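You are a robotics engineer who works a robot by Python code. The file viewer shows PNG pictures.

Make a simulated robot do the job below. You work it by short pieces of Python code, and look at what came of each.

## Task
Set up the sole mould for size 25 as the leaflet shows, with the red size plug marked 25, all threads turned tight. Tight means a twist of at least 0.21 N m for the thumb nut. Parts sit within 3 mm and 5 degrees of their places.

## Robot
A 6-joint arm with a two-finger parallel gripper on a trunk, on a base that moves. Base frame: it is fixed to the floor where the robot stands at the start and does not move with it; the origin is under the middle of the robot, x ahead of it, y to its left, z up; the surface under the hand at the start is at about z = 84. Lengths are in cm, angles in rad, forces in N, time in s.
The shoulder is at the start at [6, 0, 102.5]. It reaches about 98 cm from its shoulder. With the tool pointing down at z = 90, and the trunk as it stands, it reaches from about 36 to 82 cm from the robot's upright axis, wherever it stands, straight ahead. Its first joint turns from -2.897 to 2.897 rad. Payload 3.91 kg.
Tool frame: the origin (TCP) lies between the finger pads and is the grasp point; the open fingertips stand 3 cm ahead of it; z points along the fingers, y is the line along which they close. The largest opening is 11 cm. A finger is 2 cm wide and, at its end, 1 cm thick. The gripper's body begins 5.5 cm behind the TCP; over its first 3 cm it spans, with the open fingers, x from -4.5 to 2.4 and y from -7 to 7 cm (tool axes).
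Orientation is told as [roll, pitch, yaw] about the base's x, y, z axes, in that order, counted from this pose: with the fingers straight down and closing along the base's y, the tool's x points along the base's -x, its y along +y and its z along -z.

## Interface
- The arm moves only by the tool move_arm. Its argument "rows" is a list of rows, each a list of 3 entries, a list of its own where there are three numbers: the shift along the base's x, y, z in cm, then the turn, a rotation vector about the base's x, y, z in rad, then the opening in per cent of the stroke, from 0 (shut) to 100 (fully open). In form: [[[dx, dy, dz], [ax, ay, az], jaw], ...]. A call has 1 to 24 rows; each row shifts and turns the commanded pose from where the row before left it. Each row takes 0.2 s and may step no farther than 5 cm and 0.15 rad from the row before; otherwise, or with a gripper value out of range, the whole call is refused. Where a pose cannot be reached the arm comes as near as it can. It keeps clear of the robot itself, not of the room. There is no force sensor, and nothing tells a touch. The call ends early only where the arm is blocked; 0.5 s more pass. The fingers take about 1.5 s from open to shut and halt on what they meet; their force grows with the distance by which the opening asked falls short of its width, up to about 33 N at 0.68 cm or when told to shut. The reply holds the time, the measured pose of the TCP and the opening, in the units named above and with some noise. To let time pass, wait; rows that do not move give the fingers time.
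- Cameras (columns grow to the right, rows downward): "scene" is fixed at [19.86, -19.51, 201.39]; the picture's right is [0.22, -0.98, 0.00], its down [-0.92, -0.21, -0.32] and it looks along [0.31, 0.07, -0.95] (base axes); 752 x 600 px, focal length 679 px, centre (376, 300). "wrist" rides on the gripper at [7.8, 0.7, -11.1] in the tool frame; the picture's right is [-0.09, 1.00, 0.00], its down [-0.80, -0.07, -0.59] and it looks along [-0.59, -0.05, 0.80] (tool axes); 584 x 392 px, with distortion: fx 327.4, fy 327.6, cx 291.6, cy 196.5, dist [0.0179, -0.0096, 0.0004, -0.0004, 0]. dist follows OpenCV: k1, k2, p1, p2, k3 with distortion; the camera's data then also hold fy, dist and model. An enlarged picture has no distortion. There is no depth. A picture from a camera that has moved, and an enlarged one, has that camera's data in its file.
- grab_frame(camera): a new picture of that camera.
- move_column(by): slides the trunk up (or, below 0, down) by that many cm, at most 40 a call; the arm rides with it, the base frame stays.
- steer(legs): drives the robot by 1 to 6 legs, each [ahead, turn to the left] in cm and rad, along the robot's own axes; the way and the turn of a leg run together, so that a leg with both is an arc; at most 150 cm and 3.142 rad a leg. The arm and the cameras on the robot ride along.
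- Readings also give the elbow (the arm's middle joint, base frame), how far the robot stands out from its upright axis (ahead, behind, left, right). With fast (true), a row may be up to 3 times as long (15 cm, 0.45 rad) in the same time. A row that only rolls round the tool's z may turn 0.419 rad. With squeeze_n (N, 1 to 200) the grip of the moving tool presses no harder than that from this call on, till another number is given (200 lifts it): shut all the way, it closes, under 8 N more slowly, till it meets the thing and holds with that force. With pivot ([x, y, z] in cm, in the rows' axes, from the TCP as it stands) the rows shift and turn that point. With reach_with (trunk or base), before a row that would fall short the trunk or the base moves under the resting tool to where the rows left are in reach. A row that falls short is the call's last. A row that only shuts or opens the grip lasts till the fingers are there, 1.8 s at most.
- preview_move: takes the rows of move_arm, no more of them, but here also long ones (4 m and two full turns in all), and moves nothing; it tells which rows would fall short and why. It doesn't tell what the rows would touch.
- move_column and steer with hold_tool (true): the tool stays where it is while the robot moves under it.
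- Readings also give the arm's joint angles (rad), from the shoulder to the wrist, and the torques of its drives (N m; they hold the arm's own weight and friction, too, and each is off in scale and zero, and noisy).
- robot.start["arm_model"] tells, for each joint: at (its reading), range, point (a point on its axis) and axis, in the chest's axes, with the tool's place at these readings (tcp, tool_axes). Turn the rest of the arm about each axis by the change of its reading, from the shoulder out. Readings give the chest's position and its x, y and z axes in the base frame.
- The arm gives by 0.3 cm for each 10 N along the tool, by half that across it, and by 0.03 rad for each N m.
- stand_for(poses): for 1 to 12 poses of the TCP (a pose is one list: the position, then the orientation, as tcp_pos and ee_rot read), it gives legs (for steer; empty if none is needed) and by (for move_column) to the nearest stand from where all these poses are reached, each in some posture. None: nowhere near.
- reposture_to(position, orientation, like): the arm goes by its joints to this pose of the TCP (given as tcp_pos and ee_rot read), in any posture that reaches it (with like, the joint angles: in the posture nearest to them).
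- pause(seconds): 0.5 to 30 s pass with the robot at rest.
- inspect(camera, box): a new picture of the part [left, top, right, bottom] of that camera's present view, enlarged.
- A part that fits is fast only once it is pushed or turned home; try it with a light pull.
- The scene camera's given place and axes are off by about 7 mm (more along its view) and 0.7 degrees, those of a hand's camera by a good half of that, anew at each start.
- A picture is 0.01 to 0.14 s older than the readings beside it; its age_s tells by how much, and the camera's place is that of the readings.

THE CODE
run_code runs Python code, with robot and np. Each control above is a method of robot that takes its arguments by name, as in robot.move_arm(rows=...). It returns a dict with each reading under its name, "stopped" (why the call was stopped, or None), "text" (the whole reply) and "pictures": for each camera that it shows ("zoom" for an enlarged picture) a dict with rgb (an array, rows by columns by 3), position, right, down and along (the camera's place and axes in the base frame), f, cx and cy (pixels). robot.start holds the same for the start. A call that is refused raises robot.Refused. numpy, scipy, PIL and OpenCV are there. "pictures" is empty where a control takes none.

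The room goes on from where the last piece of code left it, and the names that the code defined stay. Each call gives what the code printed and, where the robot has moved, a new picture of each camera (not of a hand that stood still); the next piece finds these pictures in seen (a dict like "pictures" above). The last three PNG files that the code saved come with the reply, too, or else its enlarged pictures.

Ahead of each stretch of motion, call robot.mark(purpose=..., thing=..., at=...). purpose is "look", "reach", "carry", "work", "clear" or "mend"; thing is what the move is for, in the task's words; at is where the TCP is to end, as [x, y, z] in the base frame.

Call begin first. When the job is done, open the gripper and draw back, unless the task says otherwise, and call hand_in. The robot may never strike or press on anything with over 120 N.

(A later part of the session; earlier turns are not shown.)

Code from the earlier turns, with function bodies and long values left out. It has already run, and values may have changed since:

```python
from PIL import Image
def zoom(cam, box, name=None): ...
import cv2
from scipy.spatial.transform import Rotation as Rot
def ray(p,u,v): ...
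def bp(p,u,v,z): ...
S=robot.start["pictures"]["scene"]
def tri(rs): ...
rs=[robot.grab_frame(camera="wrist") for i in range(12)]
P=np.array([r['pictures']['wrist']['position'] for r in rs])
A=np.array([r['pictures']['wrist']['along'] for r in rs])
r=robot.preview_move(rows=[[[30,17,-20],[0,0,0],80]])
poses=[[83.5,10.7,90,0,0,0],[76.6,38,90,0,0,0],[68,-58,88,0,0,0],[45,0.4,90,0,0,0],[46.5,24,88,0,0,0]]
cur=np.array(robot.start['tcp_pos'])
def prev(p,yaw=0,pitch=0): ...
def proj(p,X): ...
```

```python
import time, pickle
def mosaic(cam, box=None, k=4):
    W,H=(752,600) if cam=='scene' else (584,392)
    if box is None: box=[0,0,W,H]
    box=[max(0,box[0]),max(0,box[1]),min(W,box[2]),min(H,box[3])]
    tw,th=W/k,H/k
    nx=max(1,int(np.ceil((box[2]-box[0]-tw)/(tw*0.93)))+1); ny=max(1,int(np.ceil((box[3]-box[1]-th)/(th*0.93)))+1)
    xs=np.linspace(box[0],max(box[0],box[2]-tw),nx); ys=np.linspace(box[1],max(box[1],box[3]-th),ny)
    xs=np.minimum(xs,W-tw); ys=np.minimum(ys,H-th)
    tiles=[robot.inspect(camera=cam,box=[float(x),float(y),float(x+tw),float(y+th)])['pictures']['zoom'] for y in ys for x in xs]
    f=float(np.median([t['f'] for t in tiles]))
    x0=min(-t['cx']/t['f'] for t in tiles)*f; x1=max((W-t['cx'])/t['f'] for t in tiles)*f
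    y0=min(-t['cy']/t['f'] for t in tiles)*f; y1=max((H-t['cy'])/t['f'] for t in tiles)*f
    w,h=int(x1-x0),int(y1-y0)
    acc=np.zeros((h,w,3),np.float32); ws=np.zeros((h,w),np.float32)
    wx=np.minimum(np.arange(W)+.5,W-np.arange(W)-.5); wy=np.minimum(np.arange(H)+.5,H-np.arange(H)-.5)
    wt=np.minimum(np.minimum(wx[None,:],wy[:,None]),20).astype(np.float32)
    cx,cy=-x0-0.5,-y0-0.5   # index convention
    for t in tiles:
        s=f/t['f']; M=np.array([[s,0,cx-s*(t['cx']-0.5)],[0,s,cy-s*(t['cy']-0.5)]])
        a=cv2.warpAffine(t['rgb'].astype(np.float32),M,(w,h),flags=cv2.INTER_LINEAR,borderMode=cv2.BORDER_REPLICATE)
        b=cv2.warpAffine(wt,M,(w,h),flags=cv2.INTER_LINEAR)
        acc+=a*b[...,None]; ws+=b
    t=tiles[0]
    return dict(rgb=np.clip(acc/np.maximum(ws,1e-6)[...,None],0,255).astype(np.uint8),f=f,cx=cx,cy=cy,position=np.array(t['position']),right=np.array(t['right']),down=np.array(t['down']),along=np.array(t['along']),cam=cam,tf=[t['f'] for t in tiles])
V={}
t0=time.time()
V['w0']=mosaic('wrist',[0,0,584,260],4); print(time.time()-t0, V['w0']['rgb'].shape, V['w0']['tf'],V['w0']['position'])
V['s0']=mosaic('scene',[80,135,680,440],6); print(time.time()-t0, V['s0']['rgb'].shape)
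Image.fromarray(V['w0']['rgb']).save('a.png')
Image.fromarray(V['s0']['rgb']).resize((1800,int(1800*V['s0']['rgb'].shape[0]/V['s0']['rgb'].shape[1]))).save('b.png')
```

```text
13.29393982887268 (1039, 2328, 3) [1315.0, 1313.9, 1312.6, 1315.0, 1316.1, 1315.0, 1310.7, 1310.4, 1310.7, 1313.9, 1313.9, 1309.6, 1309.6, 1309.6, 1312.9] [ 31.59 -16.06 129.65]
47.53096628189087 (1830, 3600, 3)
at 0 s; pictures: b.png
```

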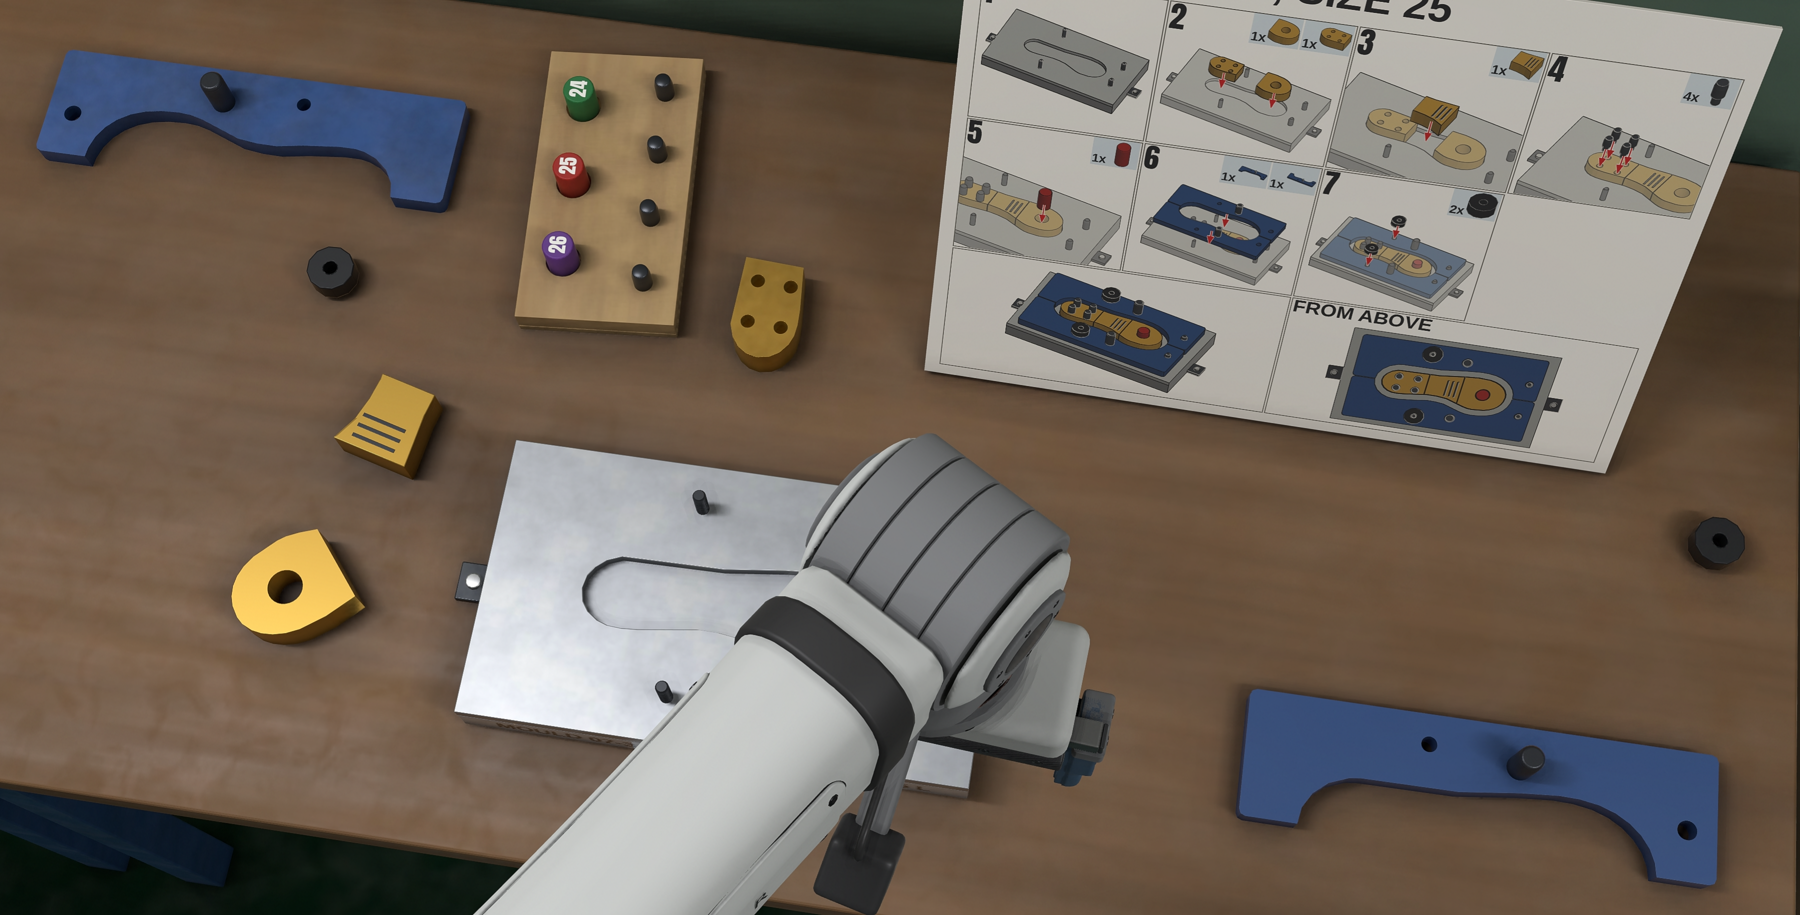

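View /workdir/runs/start0/a.png

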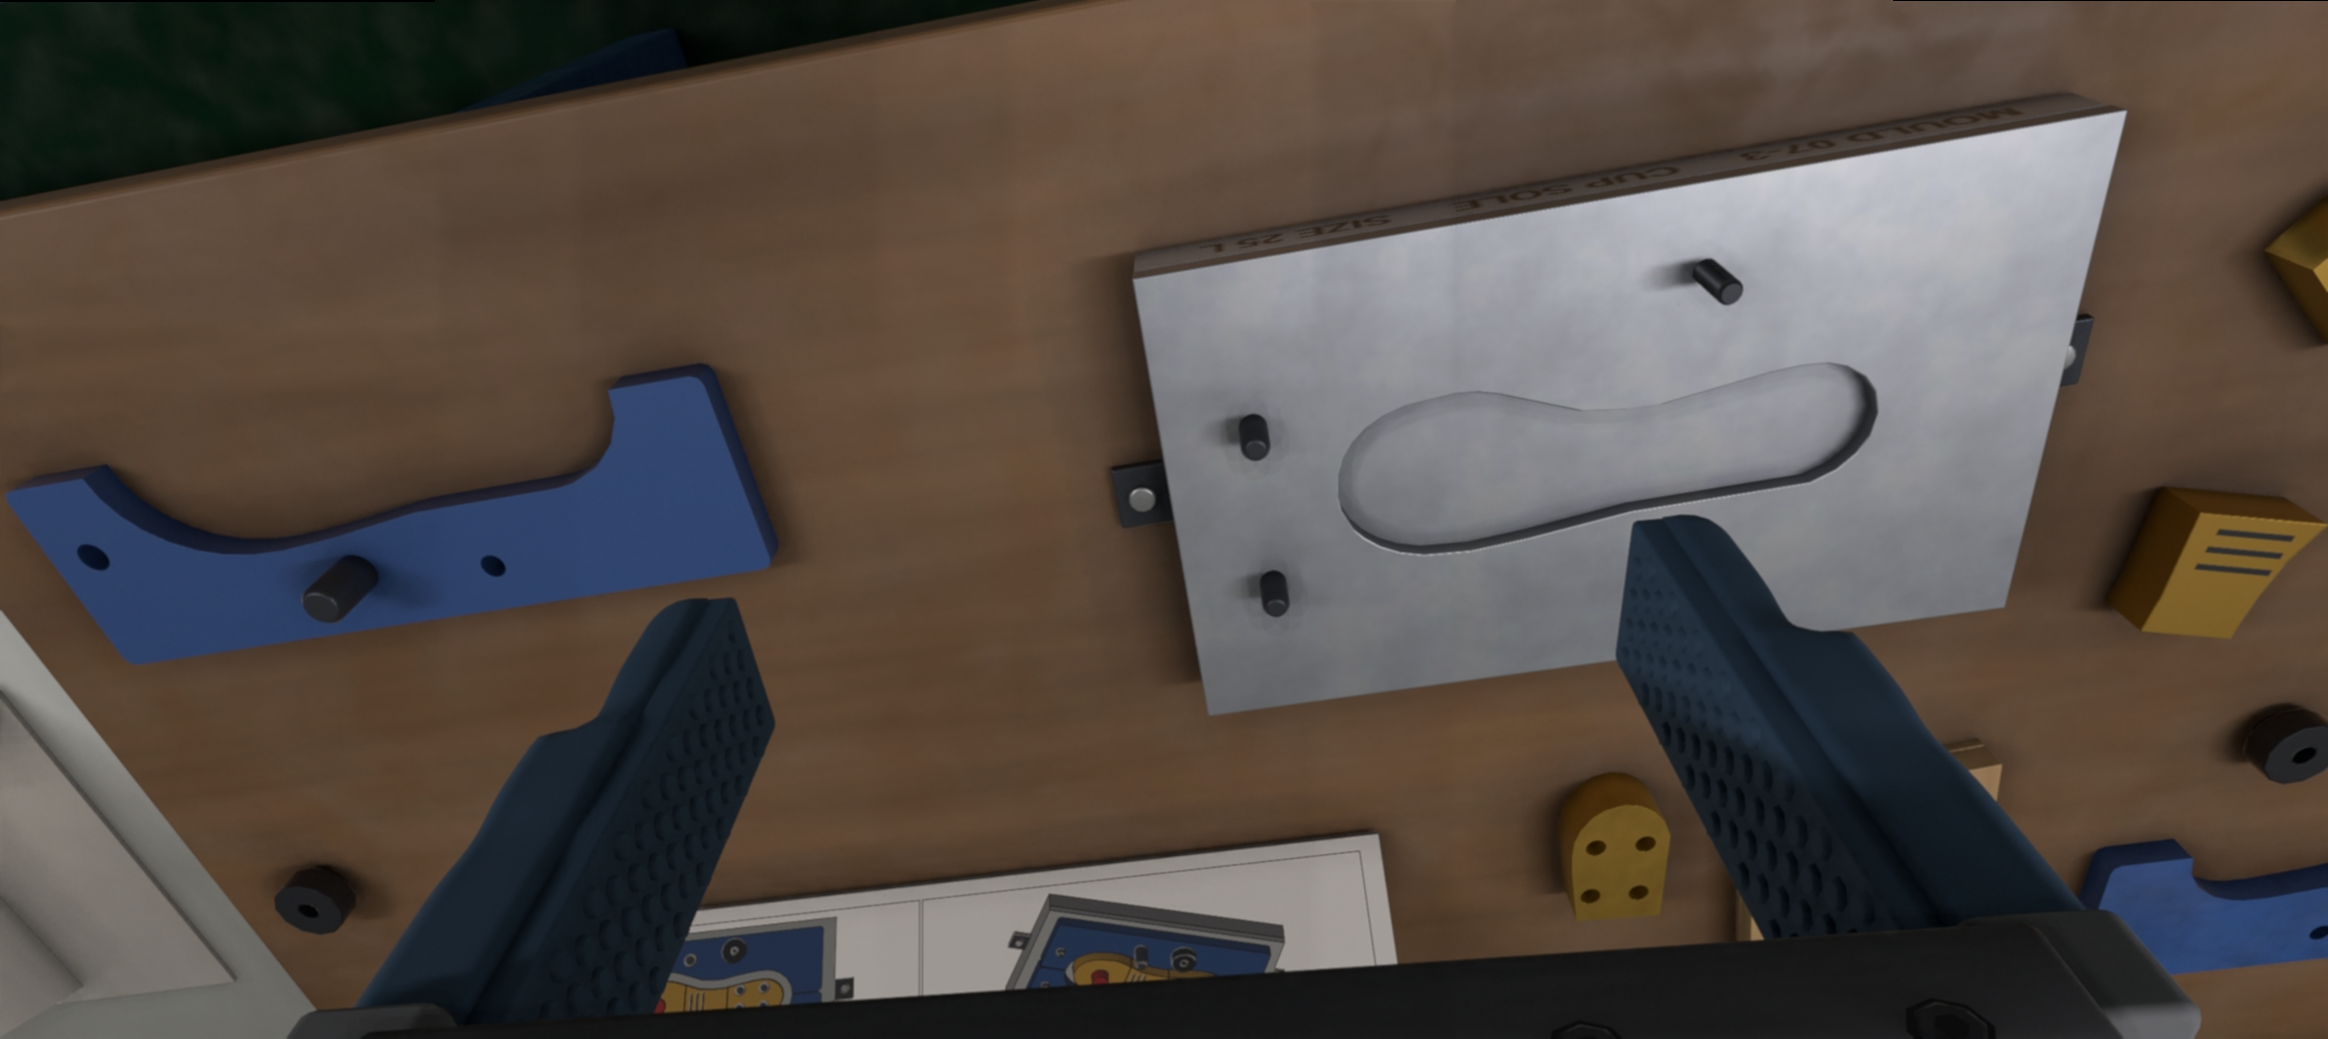

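```python
from scipy.optimize import least_squares
from scipy.ndimage import map_coordinates, gaussian_filter
CAL={'scene':np.zeros(7),'wrist':np.zeros(7)}   # rotvec (cam frame), shift (cam frame), rel. focal
VC={}  # per view corrections
def camof(v,cal=None,vc=None):
    c=CAL[v['cam']] if cal is None else cal
    R=np.stack([v['right'],v['down'],v['along']],1); u,_,wt=np.linalg.svd(R); R=u@wt
    pos=v['position']+R@c[3:6]; R2=R@Rot.from_rotvec(c[:3]).as_matrix()
    if vc is None: vc=VC.get(v.get('name'))
    if vc is not None:
        pos=pos+vc[3:6]; R2=Rot.from_rotvec(vc[:3]).as_matrix()@R2
    return pos,R2,v['f']*(1+c[6])
def P2(v,X,cal=None,vc=None):
    pos,R,f=camof(v,cal,vc); d=(np.atleast_2d(X)-pos)@R
    return np.stack([v['cx']+f*d[:,0]/d[:,2],v['cy']+f*d[:,1]/d[:,2]],1)
def B2(v,uv,z,cal=None):
    pos,R,f=camof(v,cal); uv=np.atleast_2d(np.array(uv,float))
    d=np.stack([(uv[:,0]-v['cx'])/f,(uv[:,1]-v['cy'])/f,np.ones(len(uv))],1)@R.T
    return pos+d*((z-pos[2])/d[:,2])[:,None]
def sm(v):
    if 'sm' not in v: v['sm']=gaussian_filter(v['rgb'].astype(np.float32),(0.8,0.8,0))
    return v['sm']
def edge(v,p,n,rng,wid=1,sign=0):
    # strongest colour edge along normal n (px) within +-rng of p
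    im=sm(v); s=np.arange(-rng-1,rng+1.01,0.25); t=np.array([-n[1],n[0]])
    pr=0
    for w in range(-wid,wid+1):
        q=p+w*t+s[:,None]*n
        pr=pr+np.stack([map_coordinates(im[...,c],[q[:,1],q[:,0]],order=1,mode='nearest') for c in range(3)],1)
    pr=pr/(2*wid+1); d=(pr[8:]-pr[:-8])/2; ss=s[4:-4]
    g=np.linalg.norm(d,axis=1)
    if sign: g=g*(np.sign(d.sum(1))==sign)
    i=int(np.argmax(g))
    lo=i;hi=i
    while lo>0 and g[lo-1]>0.7*g[i]: lo-=1
    while hi<len(g)-1 and g[hi+1]>0.7*g[i]: hi+=1
    w=g[lo:hi+1]-0.7*g[i]+1e-9
    return p+n*(ss[lo:hi+1]@w/w.sum()), g[i]
def fitline(v,a,b,rng=4,N=24,lo=0.08,hi=0.92,sign=0):
    a=np.array(a,float);b=np.array(b,float);t=(b-a)/np.linalg.norm(b-a);n=np.array([-t[1],t[0]])
    E=[edge(v,a+(b-a)*s,n,rng,2,sign) for s in np.linspace(lo,hi,N)]
    q=np.array([e[0] for e in E]); x=(q-a)@t; y=(q-a)@n
    best=None
    for i in range(N):
        for j in range(i+N//4,N):
            m=(y[j]-y[i])/(x[j]-x[i]); r=np.abs(y-y[i]-m*(x-x[i])); sc=np.minimum(r,0.7).sum()
            if best is None or sc<best[0]: best=(sc,r<0.7)
    k=best[1]; m,c=np.polyfit(x[k],y[k],1)
    return a+c*n,(t+m*n)/np.hypot(1,m),k.mean()
def isect(l1,l2):
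    s=np.linalg.solve(np.stack([l1[1],-l2[1]],1),l2[0]-l1[0]); return l1[0]+s[0]*l1[1]
def corner(v,c,a,b,rng=4,L=90):
    c=np.array(c,float); ls=[]
    for e in (a,b):
        e=np.array(e,float); d=np.linalg.norm(e-c); e=c+(e-c)*min(1,L/d); ls.append(fitline(v,c,e,rng))
    return isect(*ls),min(ls[0][2],ls[1][2])
def circle(v,uv,z,r,rng=4,arc=None,sign=0,fixr=False,it=2,N=48):
    c=B2(v,uv,z)[0]
    th=np.linspace(0,2*np.pi,N,endpoint=False) if arc is None else np.linspace(arc[0],arc[1],N)
    for k in range(it):
        e=np.stack([np.cos(th),np.sin(th),0*th],1); p=P2(v,c+r*e)
        tt=P2(v,c+r*np.stack([np.cos(th+.01),np.sin(th+.01),0*th],1))-p; tt/=np.linalg.norm(tt,axis=1)[:,None]
        n=np.stack([-tt[:,1],tt[:,0]],1); n*=np.sign(((p-P2(v,c))*n).sum(1))[:,None]
        q=np.array([edge(v,p[i],n[i],rng if k==0 else max(2,rng/2),1,sign)[0] for i in range(N)]); Q=B2(v,q,z)[:,:2]
        px=np.linalg.norm(c-camof(v)[0])/v['f']
        f=lambda x:np.linalg.norm(Q-x[:2],axis=1)-(r if fixr else x[2])
        s=least_squares(f,[c[0],c[1],r],loss='cauchy',f_scale=0.5*px)
        c=np.array([s.x[0],s.x[1],z]); r=r if fixr else s.x[2]
    return P2(v,c)[0],c,r,float((np.abs(f(s.x))<px).mean())
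def show(items,name,size=240,cols=6):
    # items: (view, centre uv, halfwidth px, [polylines/points], label)
    ims=[]
    for v,c,h,marks,lab in items:
        s=size/(2*h); M=np.array([[s,0,size/2-s*c[0]],[0,s,size/2-s*c[1]]])
        im=cv2.warpAffine(v['rgb'],M,(size,size),flags=cv2.INTER_CUBIC)
        im=(255*(im/255.)**0.65).astype(np.uint8)
        for m in marks:
            m=np.atleast_2d(m)*s+M[:,2]
            for q in m: cv2.circle(im,(int(q[0]*16),int(q[1]*16)),(24 if len(m)<5 else 12),(255,0,0),-1,cv2.LINE_AA,4)
        cv2.putText(im,lab,(3,13),cv2.FONT_HERSHEY_SIMPLEX,0.45,(0,255,0),1,cv2.LINE_AA); ims.append(im)
    cols=min(cols,len(ims))
    while len(ims)%cols: ims.append(np.zeros_like(ims[0]))
    Image.fromarray(np.vstack([np.hstack(ims[i:i+cols]) for i in range(0,len(ims),cols)])).save(name)
def ring(v,c,r,N=24):
    th=np.linspace(0,2*np.pi,N,endpoint=False); return P2(v,np.array(c)+r*np.stack([np.cos(th),np.sin(th),0*th],1))
for k in V: V[k]['name']=k
OBS={}
w=V['w0']; s=V['s0']; items=[]
def addc(v,nm,c,a,b,rng=5,L=90):
    q,g=corner(v,c,a,b,rng,L); OBS[(v['name'],nm)]=q; items.append((v,q,30,[q],f"{v['name']} {nm} {g:.2f}"))
def addo(v,nm,uv,z,r,rng=5,**kw):
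    q,c,r,g=circle(v,uv,z,r,rng,**kw); OBS[(v['name'],nm)]=q; m=ring(v,c,r); items.append((v,q,1.8*np.abs(m-q).max(),[q,m],f"{v['name']} {nm} r{r:.3f} {g:.2f}")); return c,r
NL,NR,FR,FL=(2126,111),(1133,279),(1209,715),(2004,606)
addc(w,'pNL',NL,NR,FL);addc(w,'pNR',NR,NL,FR);addc(w,'pFR',FR,NR,FL);addc(w,'pFL',FL,NL,FR)
addo(w,'studN',(1730,291),88,0.3,3);addo(w,'dowN',(1255,450),87.5,0.3,3);addo(w,'dowF',(1276,606),87.5,0.3,3)
addo(w,'boltR',(1142,499),84.6,0.45,4)
for nm,uv in {'h_rR':(1596,847),'h_rL':(1645,843),'h_fR':(1590,896),'h_fL':(1638,892)}.items(): addo(w,nm,uv,86.2,0.36,3)
addo(w,'bR_s',(493,566),85,0.36,3);addo(w,'bR_d',(93,557),85,0.45,3);addo(w,'nutR',(308,911),86,0.35,3);addo(w,'nutL',(2304,755),86,0.35,3)
NL,NR,FL,FR=(910,1424),(1936,1578),(1033,881),(1670,968)
addc(s,'pNL',NL,NR,FL);addc(s,'pFL',FL,NL,FR);addc(s,'pNR',NR,NL,(1944,1500),L=60)
addo(s,'studN',(1324,1374),88,0.3,3);addo(s,'studF',(1398,991),88,0.3,3)
for nm,uv in {'h_rR':(1560,655),'h_rL':(1494,642),'h_fR':(1581,574),'h_fL':(1515,562)}.items(): addo(s,nm,uv,86.2,0.36,3)
addo(s,'bR_s',(2857,1488),85,0.36,3);addo(s,'bR_d',(3374,1660),85,0.45,3);addo(s,'nutR',(3440,1081),86,0.35,3);addo(s,'nutL',(660,535),86,0.35,3)
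addo(s,'bL_s',(607,209),85,0.36,3);addo(s,'bL_d',(145,226),85,0.45,3);addo(s,'toe',(570,1173),86.2,1.0,4)
show(items,'a.png',200,8)
```

```text
at 0 s; pictures: a.png
```

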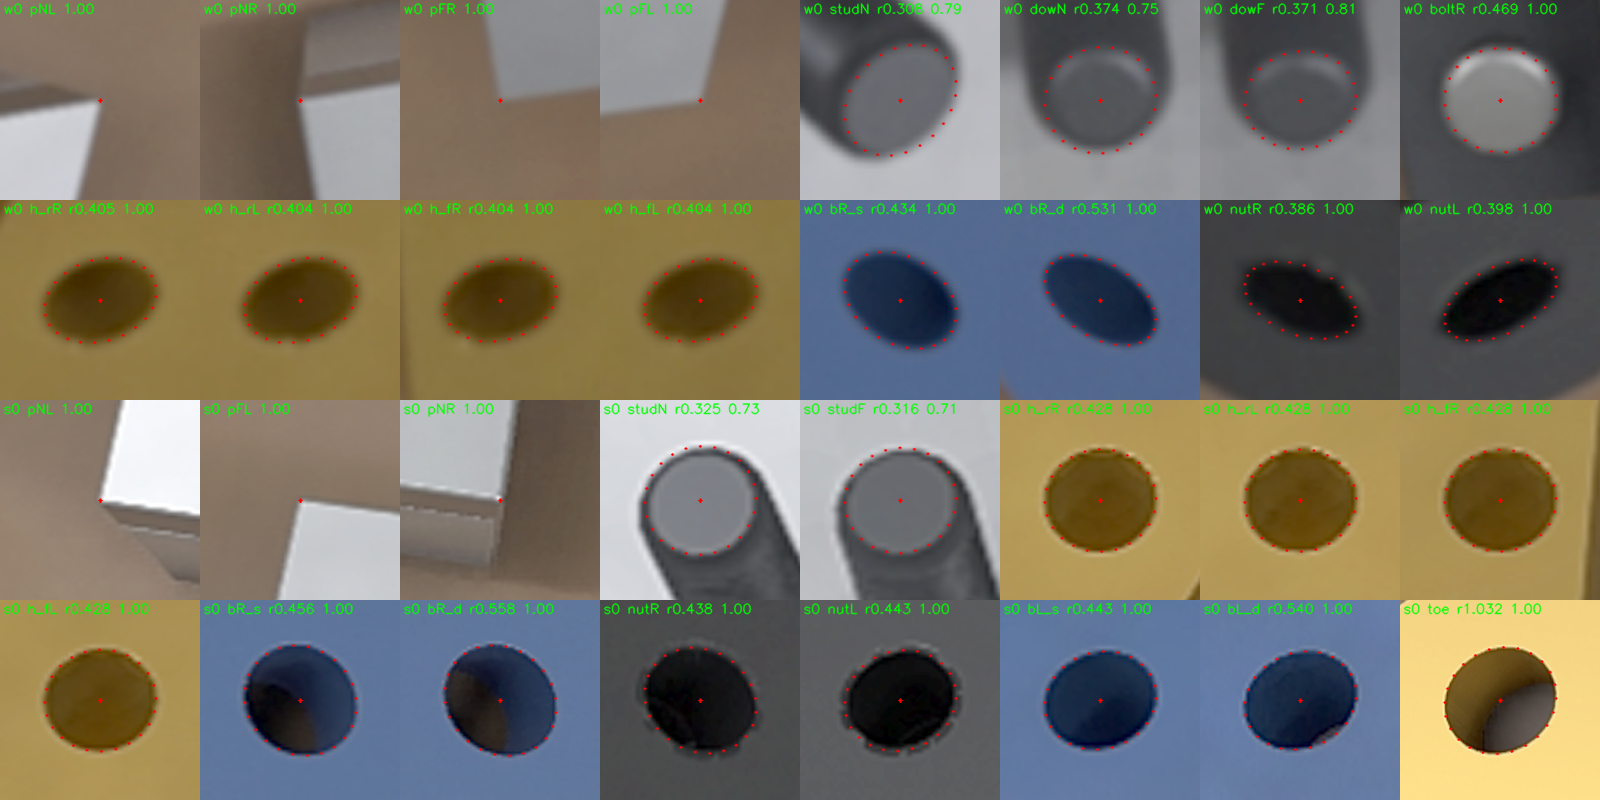

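```python
items=[]
for nm,c in {'L+':(735,598),'L-':(775,722),'R+':(1633,522),'R-':(1616,657)}.items(): items.append((w,np.array(c),50,[np.array(c)],nm))
show(items,'a.png',400,4)
SAMEZ=[['pNL','pNR','pFR','pFL'],['h_rR','h_rL','h_fR','h_fL','toe'],['bR_s','bR_d','bL_s','bL_d'],['studN','studF'],['dowN','dowF'],['nutR','nutL']]
PT={}
EXTRA=[]
def BA(vsig=(0.0005,0.02),verbose=True,skip=()):
    obs={k:q for k,q in OBS.items() if k[0] not in skip}
    names=sorted({k[1] for k in obs}); views=sorted({k[0] for k in obs if V[k[0]]['cam']=='wrist'})
    for n in names:
        if n not in PT:
            k=[k for k in obs if k[1]==n][0]; PT[n]=B2(V[k[0]],obs[k],86)[0]
    x0=np.concatenate([CAL['scene'],CAL['wrist']]+[VC.get(n,np.zeros(6)) for n in views]+[PT[n] for n in names])
    byv={}
    for (vn,n),q in obs.items(): byv.setdefault(vn,[]).append((names.index(n),q))
    nv=len(views)
    def f(x,detail=False):
        cal={'scene':x[:7],'wrist':x[7:14]}; vc=x[14:14+6*nv].reshape(-1,6); X=x[14+6*nv:].reshape(-1,3); r=[];det={}
        for vn,l in byv.items():
            v=V[vn]; idx=[a for a,b in l]; q=np.array([b for a,b in l])
            e=P2(v,X[idx],cal[v['cam']],vc[views.index(vn)] if vn in views else np.zeros(6))-q
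            sg=0.5 if v['cam']=='scene' else 0.5*max(1,v['f']/1310)*np.maximum(1,30/np.linalg.norm(X[idx]-v['position'],axis=1))[:,None]
            r.append((e/sg).ravel())
            if detail: det[vn]={names[a]:np.round(b,1).tolist() for a,b in zip(idx,e)}
        r.append(x[:7]/[.012,.012,.012,.7,.7,1.2,.003]); r.append(x[7:14]/[.007,.007,.007,.4,.4,.5,.002])
        r.append((vc/np.repeat(vsig,3)).ravel())
        for g in SAMEZ:
            z=np.array([X[names.index(n),2] for n in g if n in names])
            if len(z)>1: r.append((z-z.mean())/0.005)
        r.append((X[:,2]-86.5)/3)
        for e in EXTRA: r.append(np.atleast_1d(e(cal,dict(zip(names,X)),dict(zip(views,vc)))))
        return det if detail else np.concatenate(r)
    sol=least_squares(f,x0,loss='soft_l1',f_scale=2,x_scale='jac'); x=sol.x
    CAL['scene']=x[:7].copy();CAL['wrist']=x[7:14].copy()
    for i,n in enumerate(views): VC[n]=x[14+6*i:20+6*i].copy()
    for i,n in enumerate(names): PT[n]=x[14+6*nv+3*i:17+6*nv+3*i].copy()
    sd=np.sqrt(np.diag(np.linalg.pinv(sol.jac.T@sol.jac)))
    if verbose:
        with np.printoptions(precision=4):
            print('cost',sol.cost,len(sol.fun)); print('scene',CAL['scene']); print('wrist',CAL['wrist'],'sd',sd[7:14])
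            for n in views: print(n,VC[n])
        for i,n in enumerate(names): print(n,PT[n],'sd',sd[14+6*nv+3*i:17+6*nv+3*i])
        d=f(x,True)
        for vn in d: print(vn,{k:e for k,e in d[vn].items() if np.hypot(*e)>1.2})
BA()
# leaflet: bottom corners on table, top corners
BLp,BRp=B2(s,[(1850,742),(3212,946)],84); print(BLp,BRp)
Sv=dict(S,cam='scene')
for z in (95,100,105,110): print(z,B2(Sv,[(404,107),(674,144)],z), np.linalg.norm(np.diff(B2(Sv,[(404,107),(674,144)],z),axis=0)),np.linalg.norm(BLp-BRp))
```

```text
cost 3.692669689020387 123
scene [ 0.0119 -0.009  -0.0001  0.3962 -0.4885  0.6333  0.0005]
wrist [-0.0047 -0.0055 -0.002   0.0682 -0.1142 -0.2835  0.0002] sd [0.004  0.0042 0.0052 0.373  0.3652 0.4407 0.0017]
w0 [-0.     -0.     -0.     -0.0005  0.0002  0.0002]
bL_d [73.812 47.685 85.15 ] sd [0.906 1.054 0.633]
bL_s [77.706 33.248 85.15 ] sd [0.907 0.884 0.633]
bR_d [ 50.385 -58.431  85.15 ] sd [0.622 0.708 0.633]
bR_s [ 52.067 -43.497  85.15 ] sd [0.6   0.565 0.633]
boltR [ 50.938 -18.66   86.5  ] sd [1.45  0.472 3.   ]
dowF [ 55.716 -14.101  86.5  ] sd [1.306 0.455 2.121]
dowN [ 49.47  -14.569  86.5  ] sd [1.021 0.438 2.121]
h_fL [71.599  1.298 86.099] sd [0.764 0.554 0.628]
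h_fR [71.639 -0.79  86.099] sd [0.762 0.542 0.628]
h_rL [68.81   1.25  86.099] sd [0.733 0.545 0.628]
h_rR [68.851 -0.841 86.099] sd [0.732 0.532 0.628]
nutL [66.771 27.732 85.645] sd [0.763 0.785 0.631]
nutR [ 67.978 -58.464  85.645] sd [0.76  0.741 0.631]
pFL [57.903 12.763 86.742] sd [0.648 0.605 0.616]
pFR [ 60.159 -16.942  86.742] sd [0.642 0.455 0.616]
pNL [41.107 11.515 86.742] sd [0.538 0.564 0.616]
pNR [ 43.313 -18.191  86.742] sd [0.517 0.421 0.616]
studF [56.205  0.744 89.118] sd [0.606 0.498 0.602]
studN [44.684 -0.105 89.118] sd [0.527 0.47  0.602]
toe [46.186 23.634 86.099] sd [0.59  0.697 0.628]
w0 {}
s0 {}
[68.838 -9.984 84.   ] [ 71.442 -51.878  84.   ]
95 [[ 94.368  -7.098  95.   ]
 [ 97.316 -55.908  95.   ]] 48.89842049732504 41.97448963935545
100 [[ 90.887  -7.695 100.   ]
 [ 93.696 -54.201 100.   ]] 46.59072132264651 41.97448963935545
105 [[ 87.405  -8.292 105.   ]
 [ 90.075 -52.495 105.   ]] 44.28302214796798 41.97448963935545
110 [[ 83.924  -8.889 110.   ]
 [ 86.454 -50.788 110.   ]] 41.975322973289465 41.97448963935545
at 0 s; pictures: a.png
```

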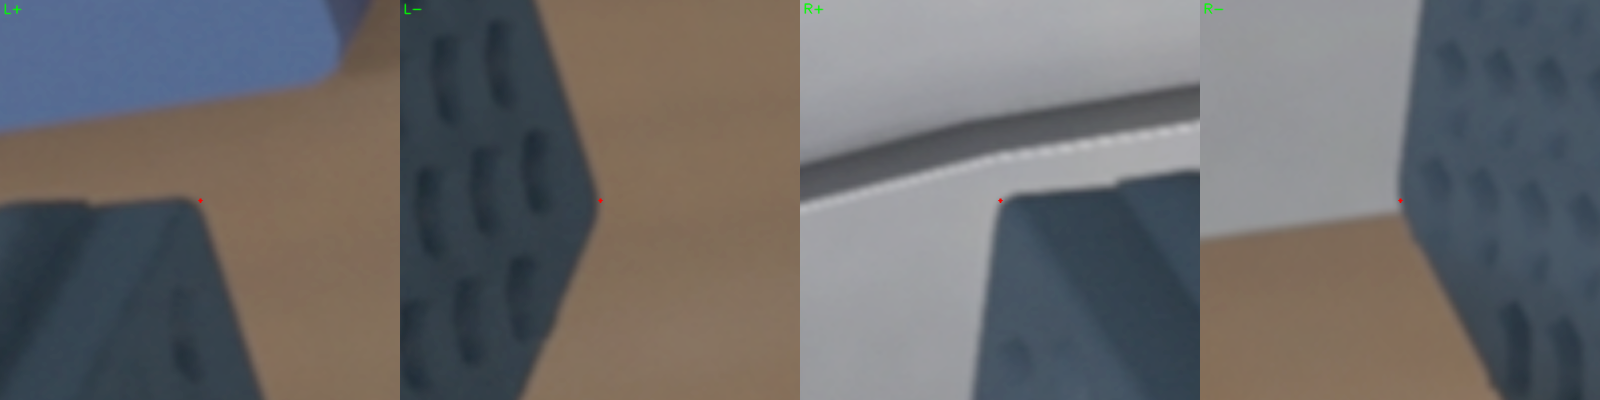

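```python
LOG=[]
def log(r):
    LOG.append({k:v for k,v in r.items() if k not in('pictures','text')})
    if r.get('pictures') and 'wrist' in r['pictures']: LOG[-1]['cam']={k:v for k,v in r['pictures']['wrist'].items() if k!='rgb'}
    return r
log(robot.start)
robot.mark(purpose="reach",thing="heel insert",at=[70.0,0.3,87.8])
r=log(robot.steer(legs=[[8,0]])); print(r['text'])
V['w1']=mosaic('wrist',[0,0,584,250],4); V['w1']['name']='w1'; print(V['w1']['position'],V['w1']['along'],V['w1']['right'])
def save(v,name,width=1400,box=None,gamma=1):
    im=v['rgb'] if box is None else v['rgb'][max(0,int(box[1])):int(box[3]),max(0,int(box[0])):int(box[2])]
    if gamma!=1: im=(255*(im/255.)**gamma).astype(np.uint8)
    s=width/im.shape[1]; Image.fromarray(im).resize((width,int(im.shape[0]*s)),Image.LANCZOS).save(name); print(name,'scale',s)
save(V['w1'],'a.png',1164)
```

```text
time: 1.0
tcp_pos: [47.62, -17.0, 118.34]
ee_rot: [-0.002, 0.003, -0.002]
opening: 10.99
joint angles: [0.464, -0.082, 0.0, 1.854, -0.002, 1.37, -0.463]
joint torques: [0.02, -10.73, -0.79, -9.46, -0.14, 0.31, 0.15]
elbow: [14.44, -0.2, 142.92]
trunk travel left (down, up): [-45.0, 16.0]
robot x, y, heading: [8.02, 0.04, 0.001]
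stands out: [45.1, 26.0, 26.3, 26.3]
chest position: [8.06, 0.1, 102.37]
chest axes: [[1.0, 0.0, -0.0025], [0.0, 1.0, 0.0], [0.0025, 0.0, 1.0]]
[ 39.83 -16.2  129.54] [ 0.589 -0.053 -0.806] [0.089 0.996 0.   ]
a.png scale 0.49978531558608846
at 1 s; pictures: scene, wrist, a.png
```

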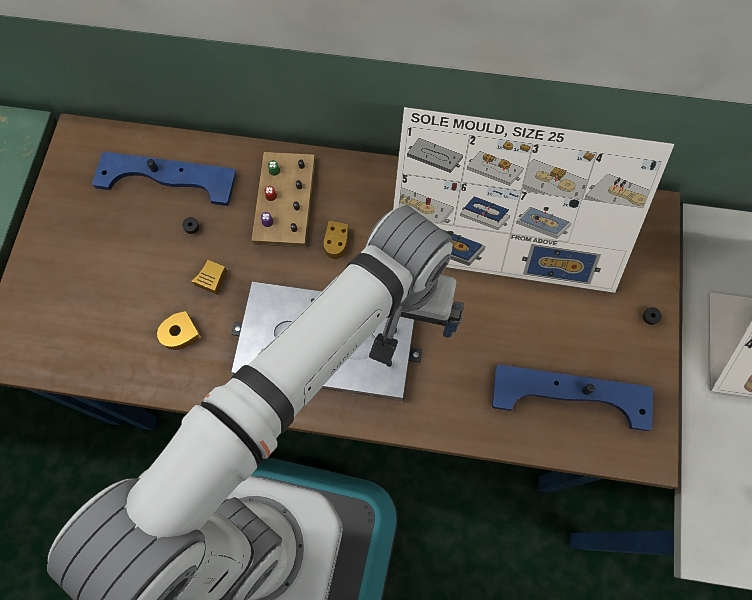

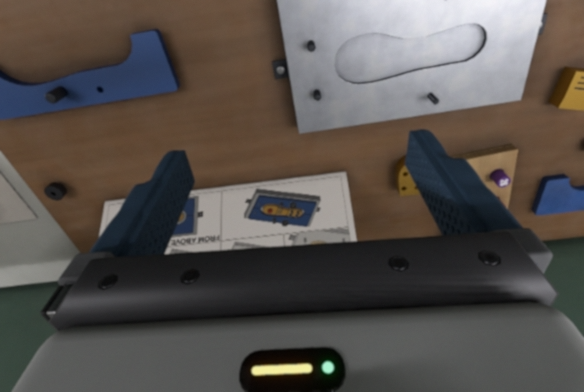

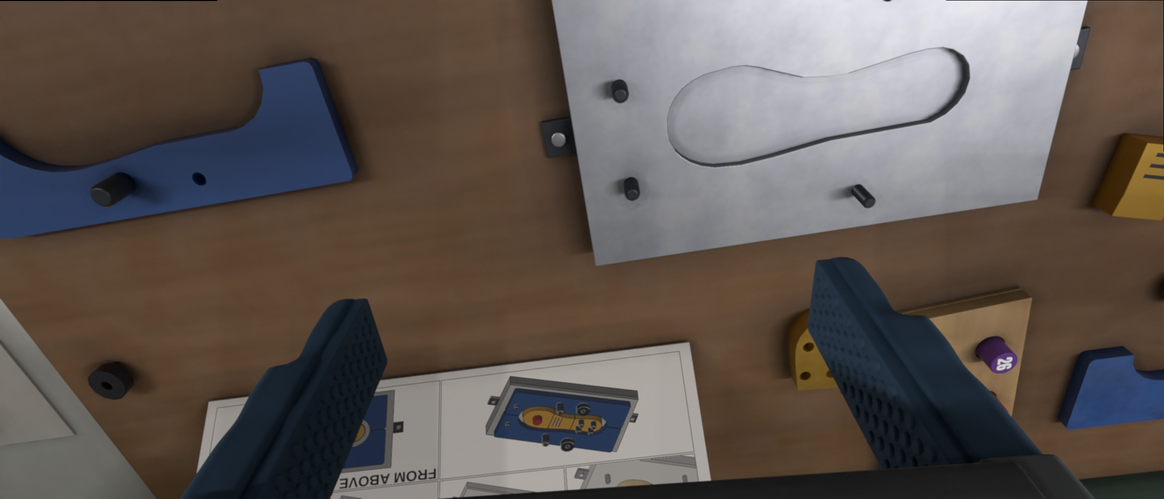

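```python
items=[]
RAD={'h_rR':.42,'h_rL':.42,'h_fR':.42,'h_fL':.42,'bR_s':.45,'bR_d':.55,'bL_s':.45,'bL_d':.55,'nutR':.42,'nutL':.42,'toe':1.03,'boltR':.47,'dowN':.37,'dowF':.37,'studN':.31,'studF':.31}
NB={'pNL':('pNR','pFL'),'pNR':('pNL','pFR'),'pFR':('pNR','pFL'),'pFL':('pNL','pFR')}
def auto(v,names,rng=8,off=(0,0)):
    for n in names:
        q=P2(v,PT[n])[0]+off
        if n in NB:
            a,b=[P2(v,PT[n]+0.1*(PT[m]-PT[n]))[0]+off for m in NB[n]]
            q,_=corner(v,q,a,b,rng,L=150); addc(v,n,q,a-P2(v,PT[n])[0]-off+q,b-P2(v,PT[n])[0]-off+q,3,L=150)
        else: addo(v,n,q,PT[n][2],RAD[n],rng,it=3)
v=V['w1']
auto(v,['pFR','pFL','h_rR','h_fR','bR_s','nutR'])
addo(v,'boltR',(1117,279),85,.47,4); addo(v,'dowN',(1241,191),88.2,.37,4); addo(v,'dowF',(1266,388),88.2,.37,4); addo(v,'studF',(1738,404),89,.31,4)
show(items,'a.png',160,10)
BA(vsig=(0.002,0.1))
```

```text
cost 9.921741156868206 149
scene [ 0.0129 -0.0073  0.0024  0.3729 -0.4344  0.535   0.0003]
wrist [-0.0054 -0.0069 -0.      0.0666 -0.1022 -0.2671  0.0002] sd [0.0041 0.0041 0.0051 0.3706 0.3617 0.4313 0.0017]
w0 [-0.0003 -0.0007 -0.0004 -0.0039 -0.0791 -0.0395]
w1 [-0.0002  0.0003  0.0001 -0.0066  0.0856  0.0443]
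bL_d [74.156 47.589 85.057] sd [0.813 0.924 0.548]
bL_s [78.02  33.121 85.057] sd [0.803 0.787 0.548]
bR_d [ 50.38  -58.661  85.057] sd [0.587 0.63  0.548]
bR_s [ 52.11  -43.703  85.057] sd [0.561 0.521 0.548]
boltR [ 51.967 -18.94   84.373] sd [0.541 0.431 0.566]
dowF [ 54.747 -14.339  88.349] sd [0.542 0.432 0.523]
dowN [ 48.765 -14.77   88.349] sd [0.513 0.422 0.523]
h_fL [71.804  1.126 86.023] sd [0.673 0.525 0.544]
h_fR [71.838 -0.966 86.023] sd [0.671 0.515 0.544]
h_rL [69.007  1.084 86.023] sd [0.65  0.517 0.544]
h_rR [69.045 -1.008 86.023] sd [0.647 0.507 0.544]
nutL [67.04  27.62  85.558] sd [0.686 0.702 0.546]
nutR [ 68.015 -58.752  85.558] sd [0.68  0.66  0.546]
pFL [58.129 12.662 86.629] sd [0.593 0.556 0.534]
pFR [ 60.303 -17.115  86.629] sd [0.578 0.444 0.534]
pNL [41.281 11.447 86.629] sd [0.52  0.522 0.534]
pNR [ 43.408 -18.318  86.629] sd [0.496 0.416 0.534]
studF [56.419  0.641 88.838] sd [0.557 0.475 0.528]
studN [44.875 -0.155 88.839] sd [0.504 0.452 0.528]
toe [46.399 23.563 86.023] sd [0.562 0.627 0.544]
w0 {}
s0 {}
w1 {}
at 1 s; pictures: a.png
```

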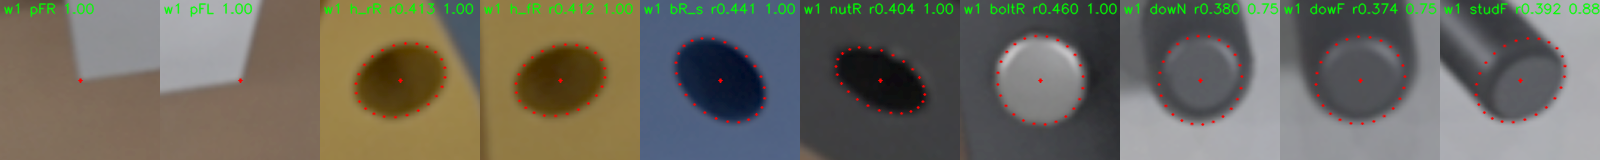

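```python
def Rz(a): return np.array([[np.cos(a),-np.sin(a)],[np.sin(a),np.cos(a)]])
def ortho(v,c,z,hw,hh,ang=0,res=50,gamma=0.8,polys=(),grid=True):
    # picture x = local u (direction ang in the base frame), picture up = local v
    u=(np.arange(int(2*hw*res))+.5)/res-hw; vv=hh-(np.arange(int(2*hh*res))+.5)/res
    U,Vv=np.meshgrid(u,vv); XY=np.stack([U.ravel(),Vv.ravel()],1)@Rz(ang).T+np.array(c[:2])
    q=P2(v,np.c_[XY,np.full(len(XY),z)]).astype(np.float32).reshape(U.shape+(2,))
    im=cv2.remap(v['rgb'],q[...,0],q[...,1],cv2.INTER_CUBIC); im=(255*(im/255.)**gamma).astype(np.uint8)
    if grid:
        for a in range(-int(hw),int(hw)+1):
            for b in range(-int(hh),int(hh)+1): cv2.circle(im,(int((a+hw)*res),int((hh-b)*res)),2 if (a or b) else 4,(0,255,0),-1)
    for pl in polys:
        L=(np.atleast_2d(pl)[:,:2]-np.array(c[:2]))@Rz(ang)
        for a,b in L: cv2.circle(im,(int(((a+hw)*res-.5)*16),int(((hh-b)*res-.5)*16)),20,(255,0,0),-1,cv2.LINE_AA,4)
    return im
def plate():
    c=(PT['pNL']+PT['pNR']+PT['pFL']+PT['pFR'])/4; d=PT['pNR']-PT['pNL']+PT['pFR']-PT['pFL']; e=PT['pFL']-PT['pNL']+PT['pFR']-PT['pNR']
    a=(np.arctan2(d[1],d[0])*30**2+(np.arctan2(e[1],e[0])-np.pi/2)*17**2)/(30**2+17**2)
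    return c,a
pc,pa=plate(); print(pc,pa,np.degrees(pa))
for n in ['studN','studF','dowN','dowF']: print(n,(PT[n]-pc)[:2]@Rz(pa),PT[n][2]-pc[2])
a=ortho(V['w0'],pc,pc[2],10,3.5,pa,70); b=ortho(V['w1'],pc,pc[2],10,3.5,pa,70)
Image.fromarray(np.vstack([a,b])).save('a.png')
zt=PT['toe'][2]
hc=sum(PT[n] for n in ['h_rR','h_rL','h_fR','h_fL'])/4; d=PT['h_fL']+PT['h_fR']-PT['h_rL']-PT['h_rR']; ha=np.arctan2(d[1],d[0]); print(hc,ha)
t1,t2=B2(s,[(636,1059),(714,1192)],zt); d=t1-t2; ta=np.arctan2(d[1],d[0])+np.pi/2; print('toe ang',ta)
m=B2(s,[(766,749),(869,791),(812,936),(670,874)],zt); d=m[1]-m[0]; ma=np.arctan2(d[1],d[0])-np.pi/2; mc=m.mean(0); print(mc,ma)
Image.fromarray(np.hstack([ortho(s,hc,zt,3.6,3.5,ha,70),ortho(s,mc,zt,3.5,3.5,ma,70),ortho(s,PT['toe'],zt,3.6,3.5,ta,70)])).save('b.png')
```

```text
[50.78  -2.831 86.629] -1.4988314078975142 -85.87671387417873
studN [-3.094 -5.697] 2.2093306486131894
studF [-3.058  5.873] 2.2085393045521613
dowN [11.763 -2.868] 1.7196959052739942
dowF [11.763  3.129] 1.7197148133832627
[70.423  0.059 86.023] 0.015010622311759588
toe ang 2.3706185676843345
[57.972 20.729 86.023] -3.3227206328036942
at 1 s; pictures: a.png, b.png
```

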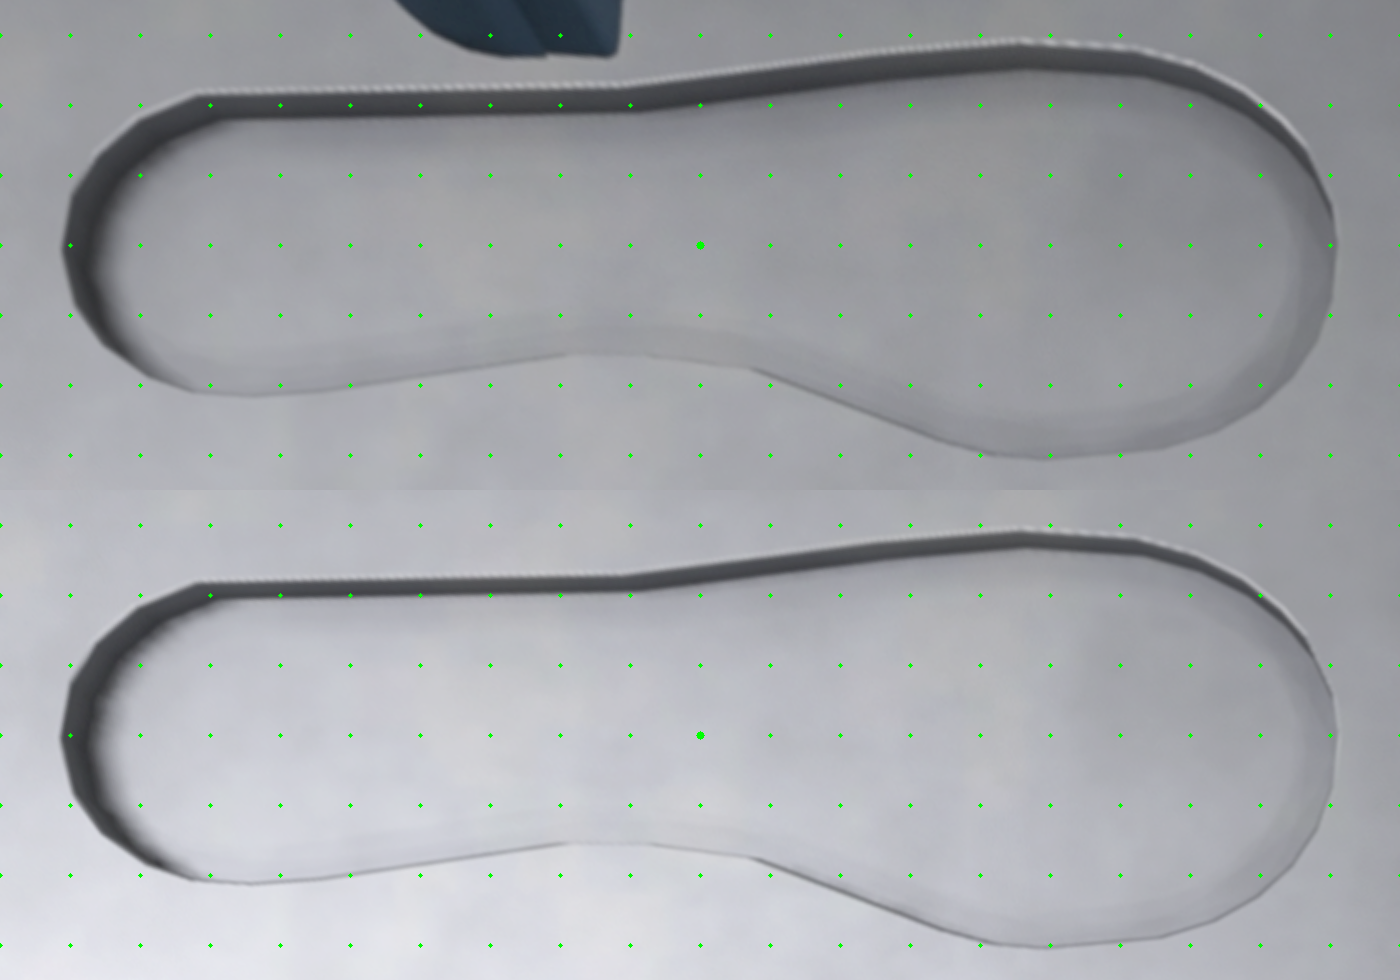

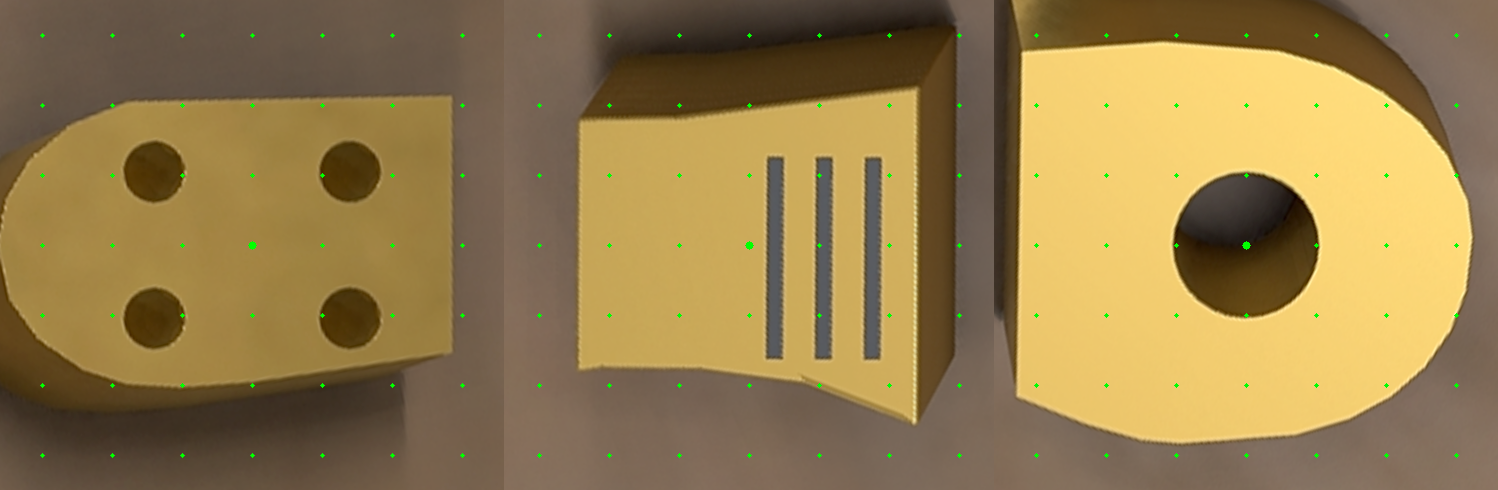

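```python
def px2(l,c): l=np.array(l,float); return np.c_[(l[:,0]+.5-c[0])/70,(c[1]-l[:,1]-.5)/70]
pocket=px2([(61,247),(70,194),(96,155),(136,118),(196,94),(630,85),(870,54),(1020,40),(1137,49),(1195,65),(1250,95),(1303,145),(1332,205),(1337,245),(1333,290),(1318,335),(1296,374),(1258,406),(1215,431),(1160,449),(1045,459),(990,454),(940,440),(755,369),(650,355),(570,354),(325,390),(250,396),(190,390),(147,372),(102,342),(75,302)],(700,245))
OUT={'heel':px2([(0,243),(5,206),(28,163),(70,125),(128,102),(451,96),(451,352),(250,383),(180,387),(125,384),(80,369),(38,338),(10,295)],(252,245)),
'mid':px2([(580,120),(682,118),(917,88),(916,423),(803,381),(700,368),(620,367),(580,369)],(749,245)),
'toe':px2([(1022,51),(1163,42),(1278,51),(1335,68),(1385,95),(1440,148),(1467,203),(1472,240),(1468,285),(1452,328),(1427,367),(1392,397),(1348,420),(1295,435),(1180,442),(1130,437),(1080,423),(1018,396)],(1246,245))}
def dens(poly,step=0.15,margin=0.0):
    P=[];N=[]
    for a,b in zip(poly,np.roll(poly,-1,0)):
        L=np.linalg.norm(b-a);n=max(1,int(L/step));t=(b-a)/L
        for s_ in (np.arange(n)+.5)/n: P.append(a+(b-a)*s_);N.append([-t[1],t[0]])
    return np.array(P),np.array(N)   # clockwise polygon -> outward normal
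def sdist(poly,P):
    c=poly.astype(np.float32).reshape(-1,1,2)*100
    return np.array([cv2.pointPolygonTest(c,(float(x*100),float(y*100)),True) for x,y in P])/100
def trace(v,poly,pose,z,rng=3,step=0.15,sign=0):
    P,N=dens(poly,step); R=Rz(pose[2]); X=np.c_[P@R.T+pose[:2],np.full(len(P),z)]; T=np.c_[(N@R.T)@Rz(np.pi/2).T,0*P[:,0]]
    p=P2(v,X); t=P2(v,X+0.01*T)-p; t/=np.linalg.norm(t,axis=1)[:,None]; n=np.c_[-t[:,1],t[:,0]]
    n*=np.sign(((P2(v,X+0.01*np.c_[N@R.T,0*P[:,0]])-p)*n).sum(1))[:,None]
    E=[edge(v,p[i],n[i],rng,1,sign) for i in range(len(P))]
    return P,N,np.array([e[0] for e in E]),np.array([e[1] for e in E])
def refine(v,poly,pose,z,rng=3):
    P,N,q,g=trace(v,poly,pose,z,rng,0.06); Q=(B2(v,q,z)[:,:2]-pose[:2])@Rz(pose[2])
    def f(x):
        pl=poly+x.reshape(-1,2); return np.r_[sdist(pl,Q)/0.01,x/0.05]
    s_=least_squares(f,np.zeros(poly.size),loss='cauchy',diff_step=None,jac=lambda x:np.array([(f(x+e*2e-3)-f(x-e*2e-3))/4e-3 for e in np.eye(len(x))]).T,max_nfev=15)
    return poly+s_.x.reshape(-1,2)
POSE={'heel':np.r_[hc[:2],ha],'mid':np.r_[mc[:2],ma],'toe':np.r_[PT['toe'][:2],ta]}
for k in OUT: OUT[k]=refine(s,OUT[k],POSE[k],zt)
# make the flat end exactly across u
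for k,(i,j) in {'heel':(5,6),'mid':(0,7),'toe':(0,17)}.items():
    d=OUT[k][i]-OUT[k][j]; a=np.arctan2(d[1],d[0])-np.pi/2; print(k,'flat dev',a)
    if k!='heel': OUT[k]=OUT[k]@Rz(a); POSE[k][2]+=a
    print(np.round(OUT[k],2).tolist())
HOME={}
for k,x0 in {'heel':(-5.4,0),'mid':(0,0.1),'toe':(5.77,-0.1)}.items():
    P,N=dens(OUT[k],0.1); keep=np.abs(N[:,0])<0.998 if k=='mid' else ~((np.abs(N[:,0])>0.998)&(np.sign(N[:,0])==(1 if k=='heel' else -1)))
    P=P[keep]; f=lambda x:sdist(pocket,P@Rz(x[2]).T+x[:2])-x[3]
    s_=least_squares(f,[*x0,0,0.1],jac=lambda x:np.array([(f(x+e*2e-3)-f(x-e*2e-3))/4e-3 for e in np.eye(4)]).T); print(k,s_.x,'rms',np.std(s_.fun),'min',(s_.fun+s_.x[3]).min()); HOME[k]=s_.x[:3]
# heights
def vert(v,top,bot,z):
    X=B2(v,top,z)[0]; zs=np.arange(-4,0,0.01); e=[np.linalg.norm(P2(v,X+[0,0,d])[0]-bot) for d in zs]; return zs[np.argmin(e)],min(e)
items=[(s,np.array(c),45,[np.array(c)],str(c)) for c in [(722,1203),(818,946),(876,800),(918,1440)]]+[(V['w0'],np.array(c),45,[np.array(c)],str(c)) for c in [(2100,102),(2180,500),(2125,618),(1135,266)]]
show(items,'a.png',360,4)
```

```text
heel flat dev 0.0015308768899235936
[[-3.65, -0.01], [-3.52, 0.66], [-3.19, 1.21], [-2.6, 1.72], [-1.77, 2.05], [2.86, 2.13], [2.86, -1.54], [-0.01, -1.96], [-1.03, -2.04], [-1.8, -1.99], [-2.43, -1.78], [-3.06, -1.35], [-3.47, -0.78]]
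mid flat dev -0.003698545323759239
[[-2.43, 1.78], [-0.96, 1.81], [2.4, 2.25], [2.41, -2.51], [0.93, -1.97], [-0.69, -1.76], [-1.85, -1.75], [-2.43, -1.78]]
toe flat dev -0.015288529697865982
[[-3.25, 2.71], [-1.22, 2.88], [0.43, 2.78], [1.25, 2.55], [2.01, 2.17], [2.79, 1.46], [3.16, 0.66], [3.23, 0.14], [3.15, -0.59], [2.95, -1.16], [2.59, -1.7], [2.11, -2.13], [1.51, -2.46], [0.75, -2.7], [-0.89, -2.85], [-1.47, -2.8], [-2.3, -2.57], [-3.25, -2.21]]
heel [-5.357 -0.001 -0.001  0.114] rms 0.00708439171040164 min 0.08525578731682316
mid [-0.058  0.319 -0.002  0.143] rms 0.011301476914881026 min 0.12917262254432
toe [ 5.759 -0.107 -0.006  0.123] rms 0.010677963743784664 min 0.09914016636265224
at 1 s; pictures: a.png
```

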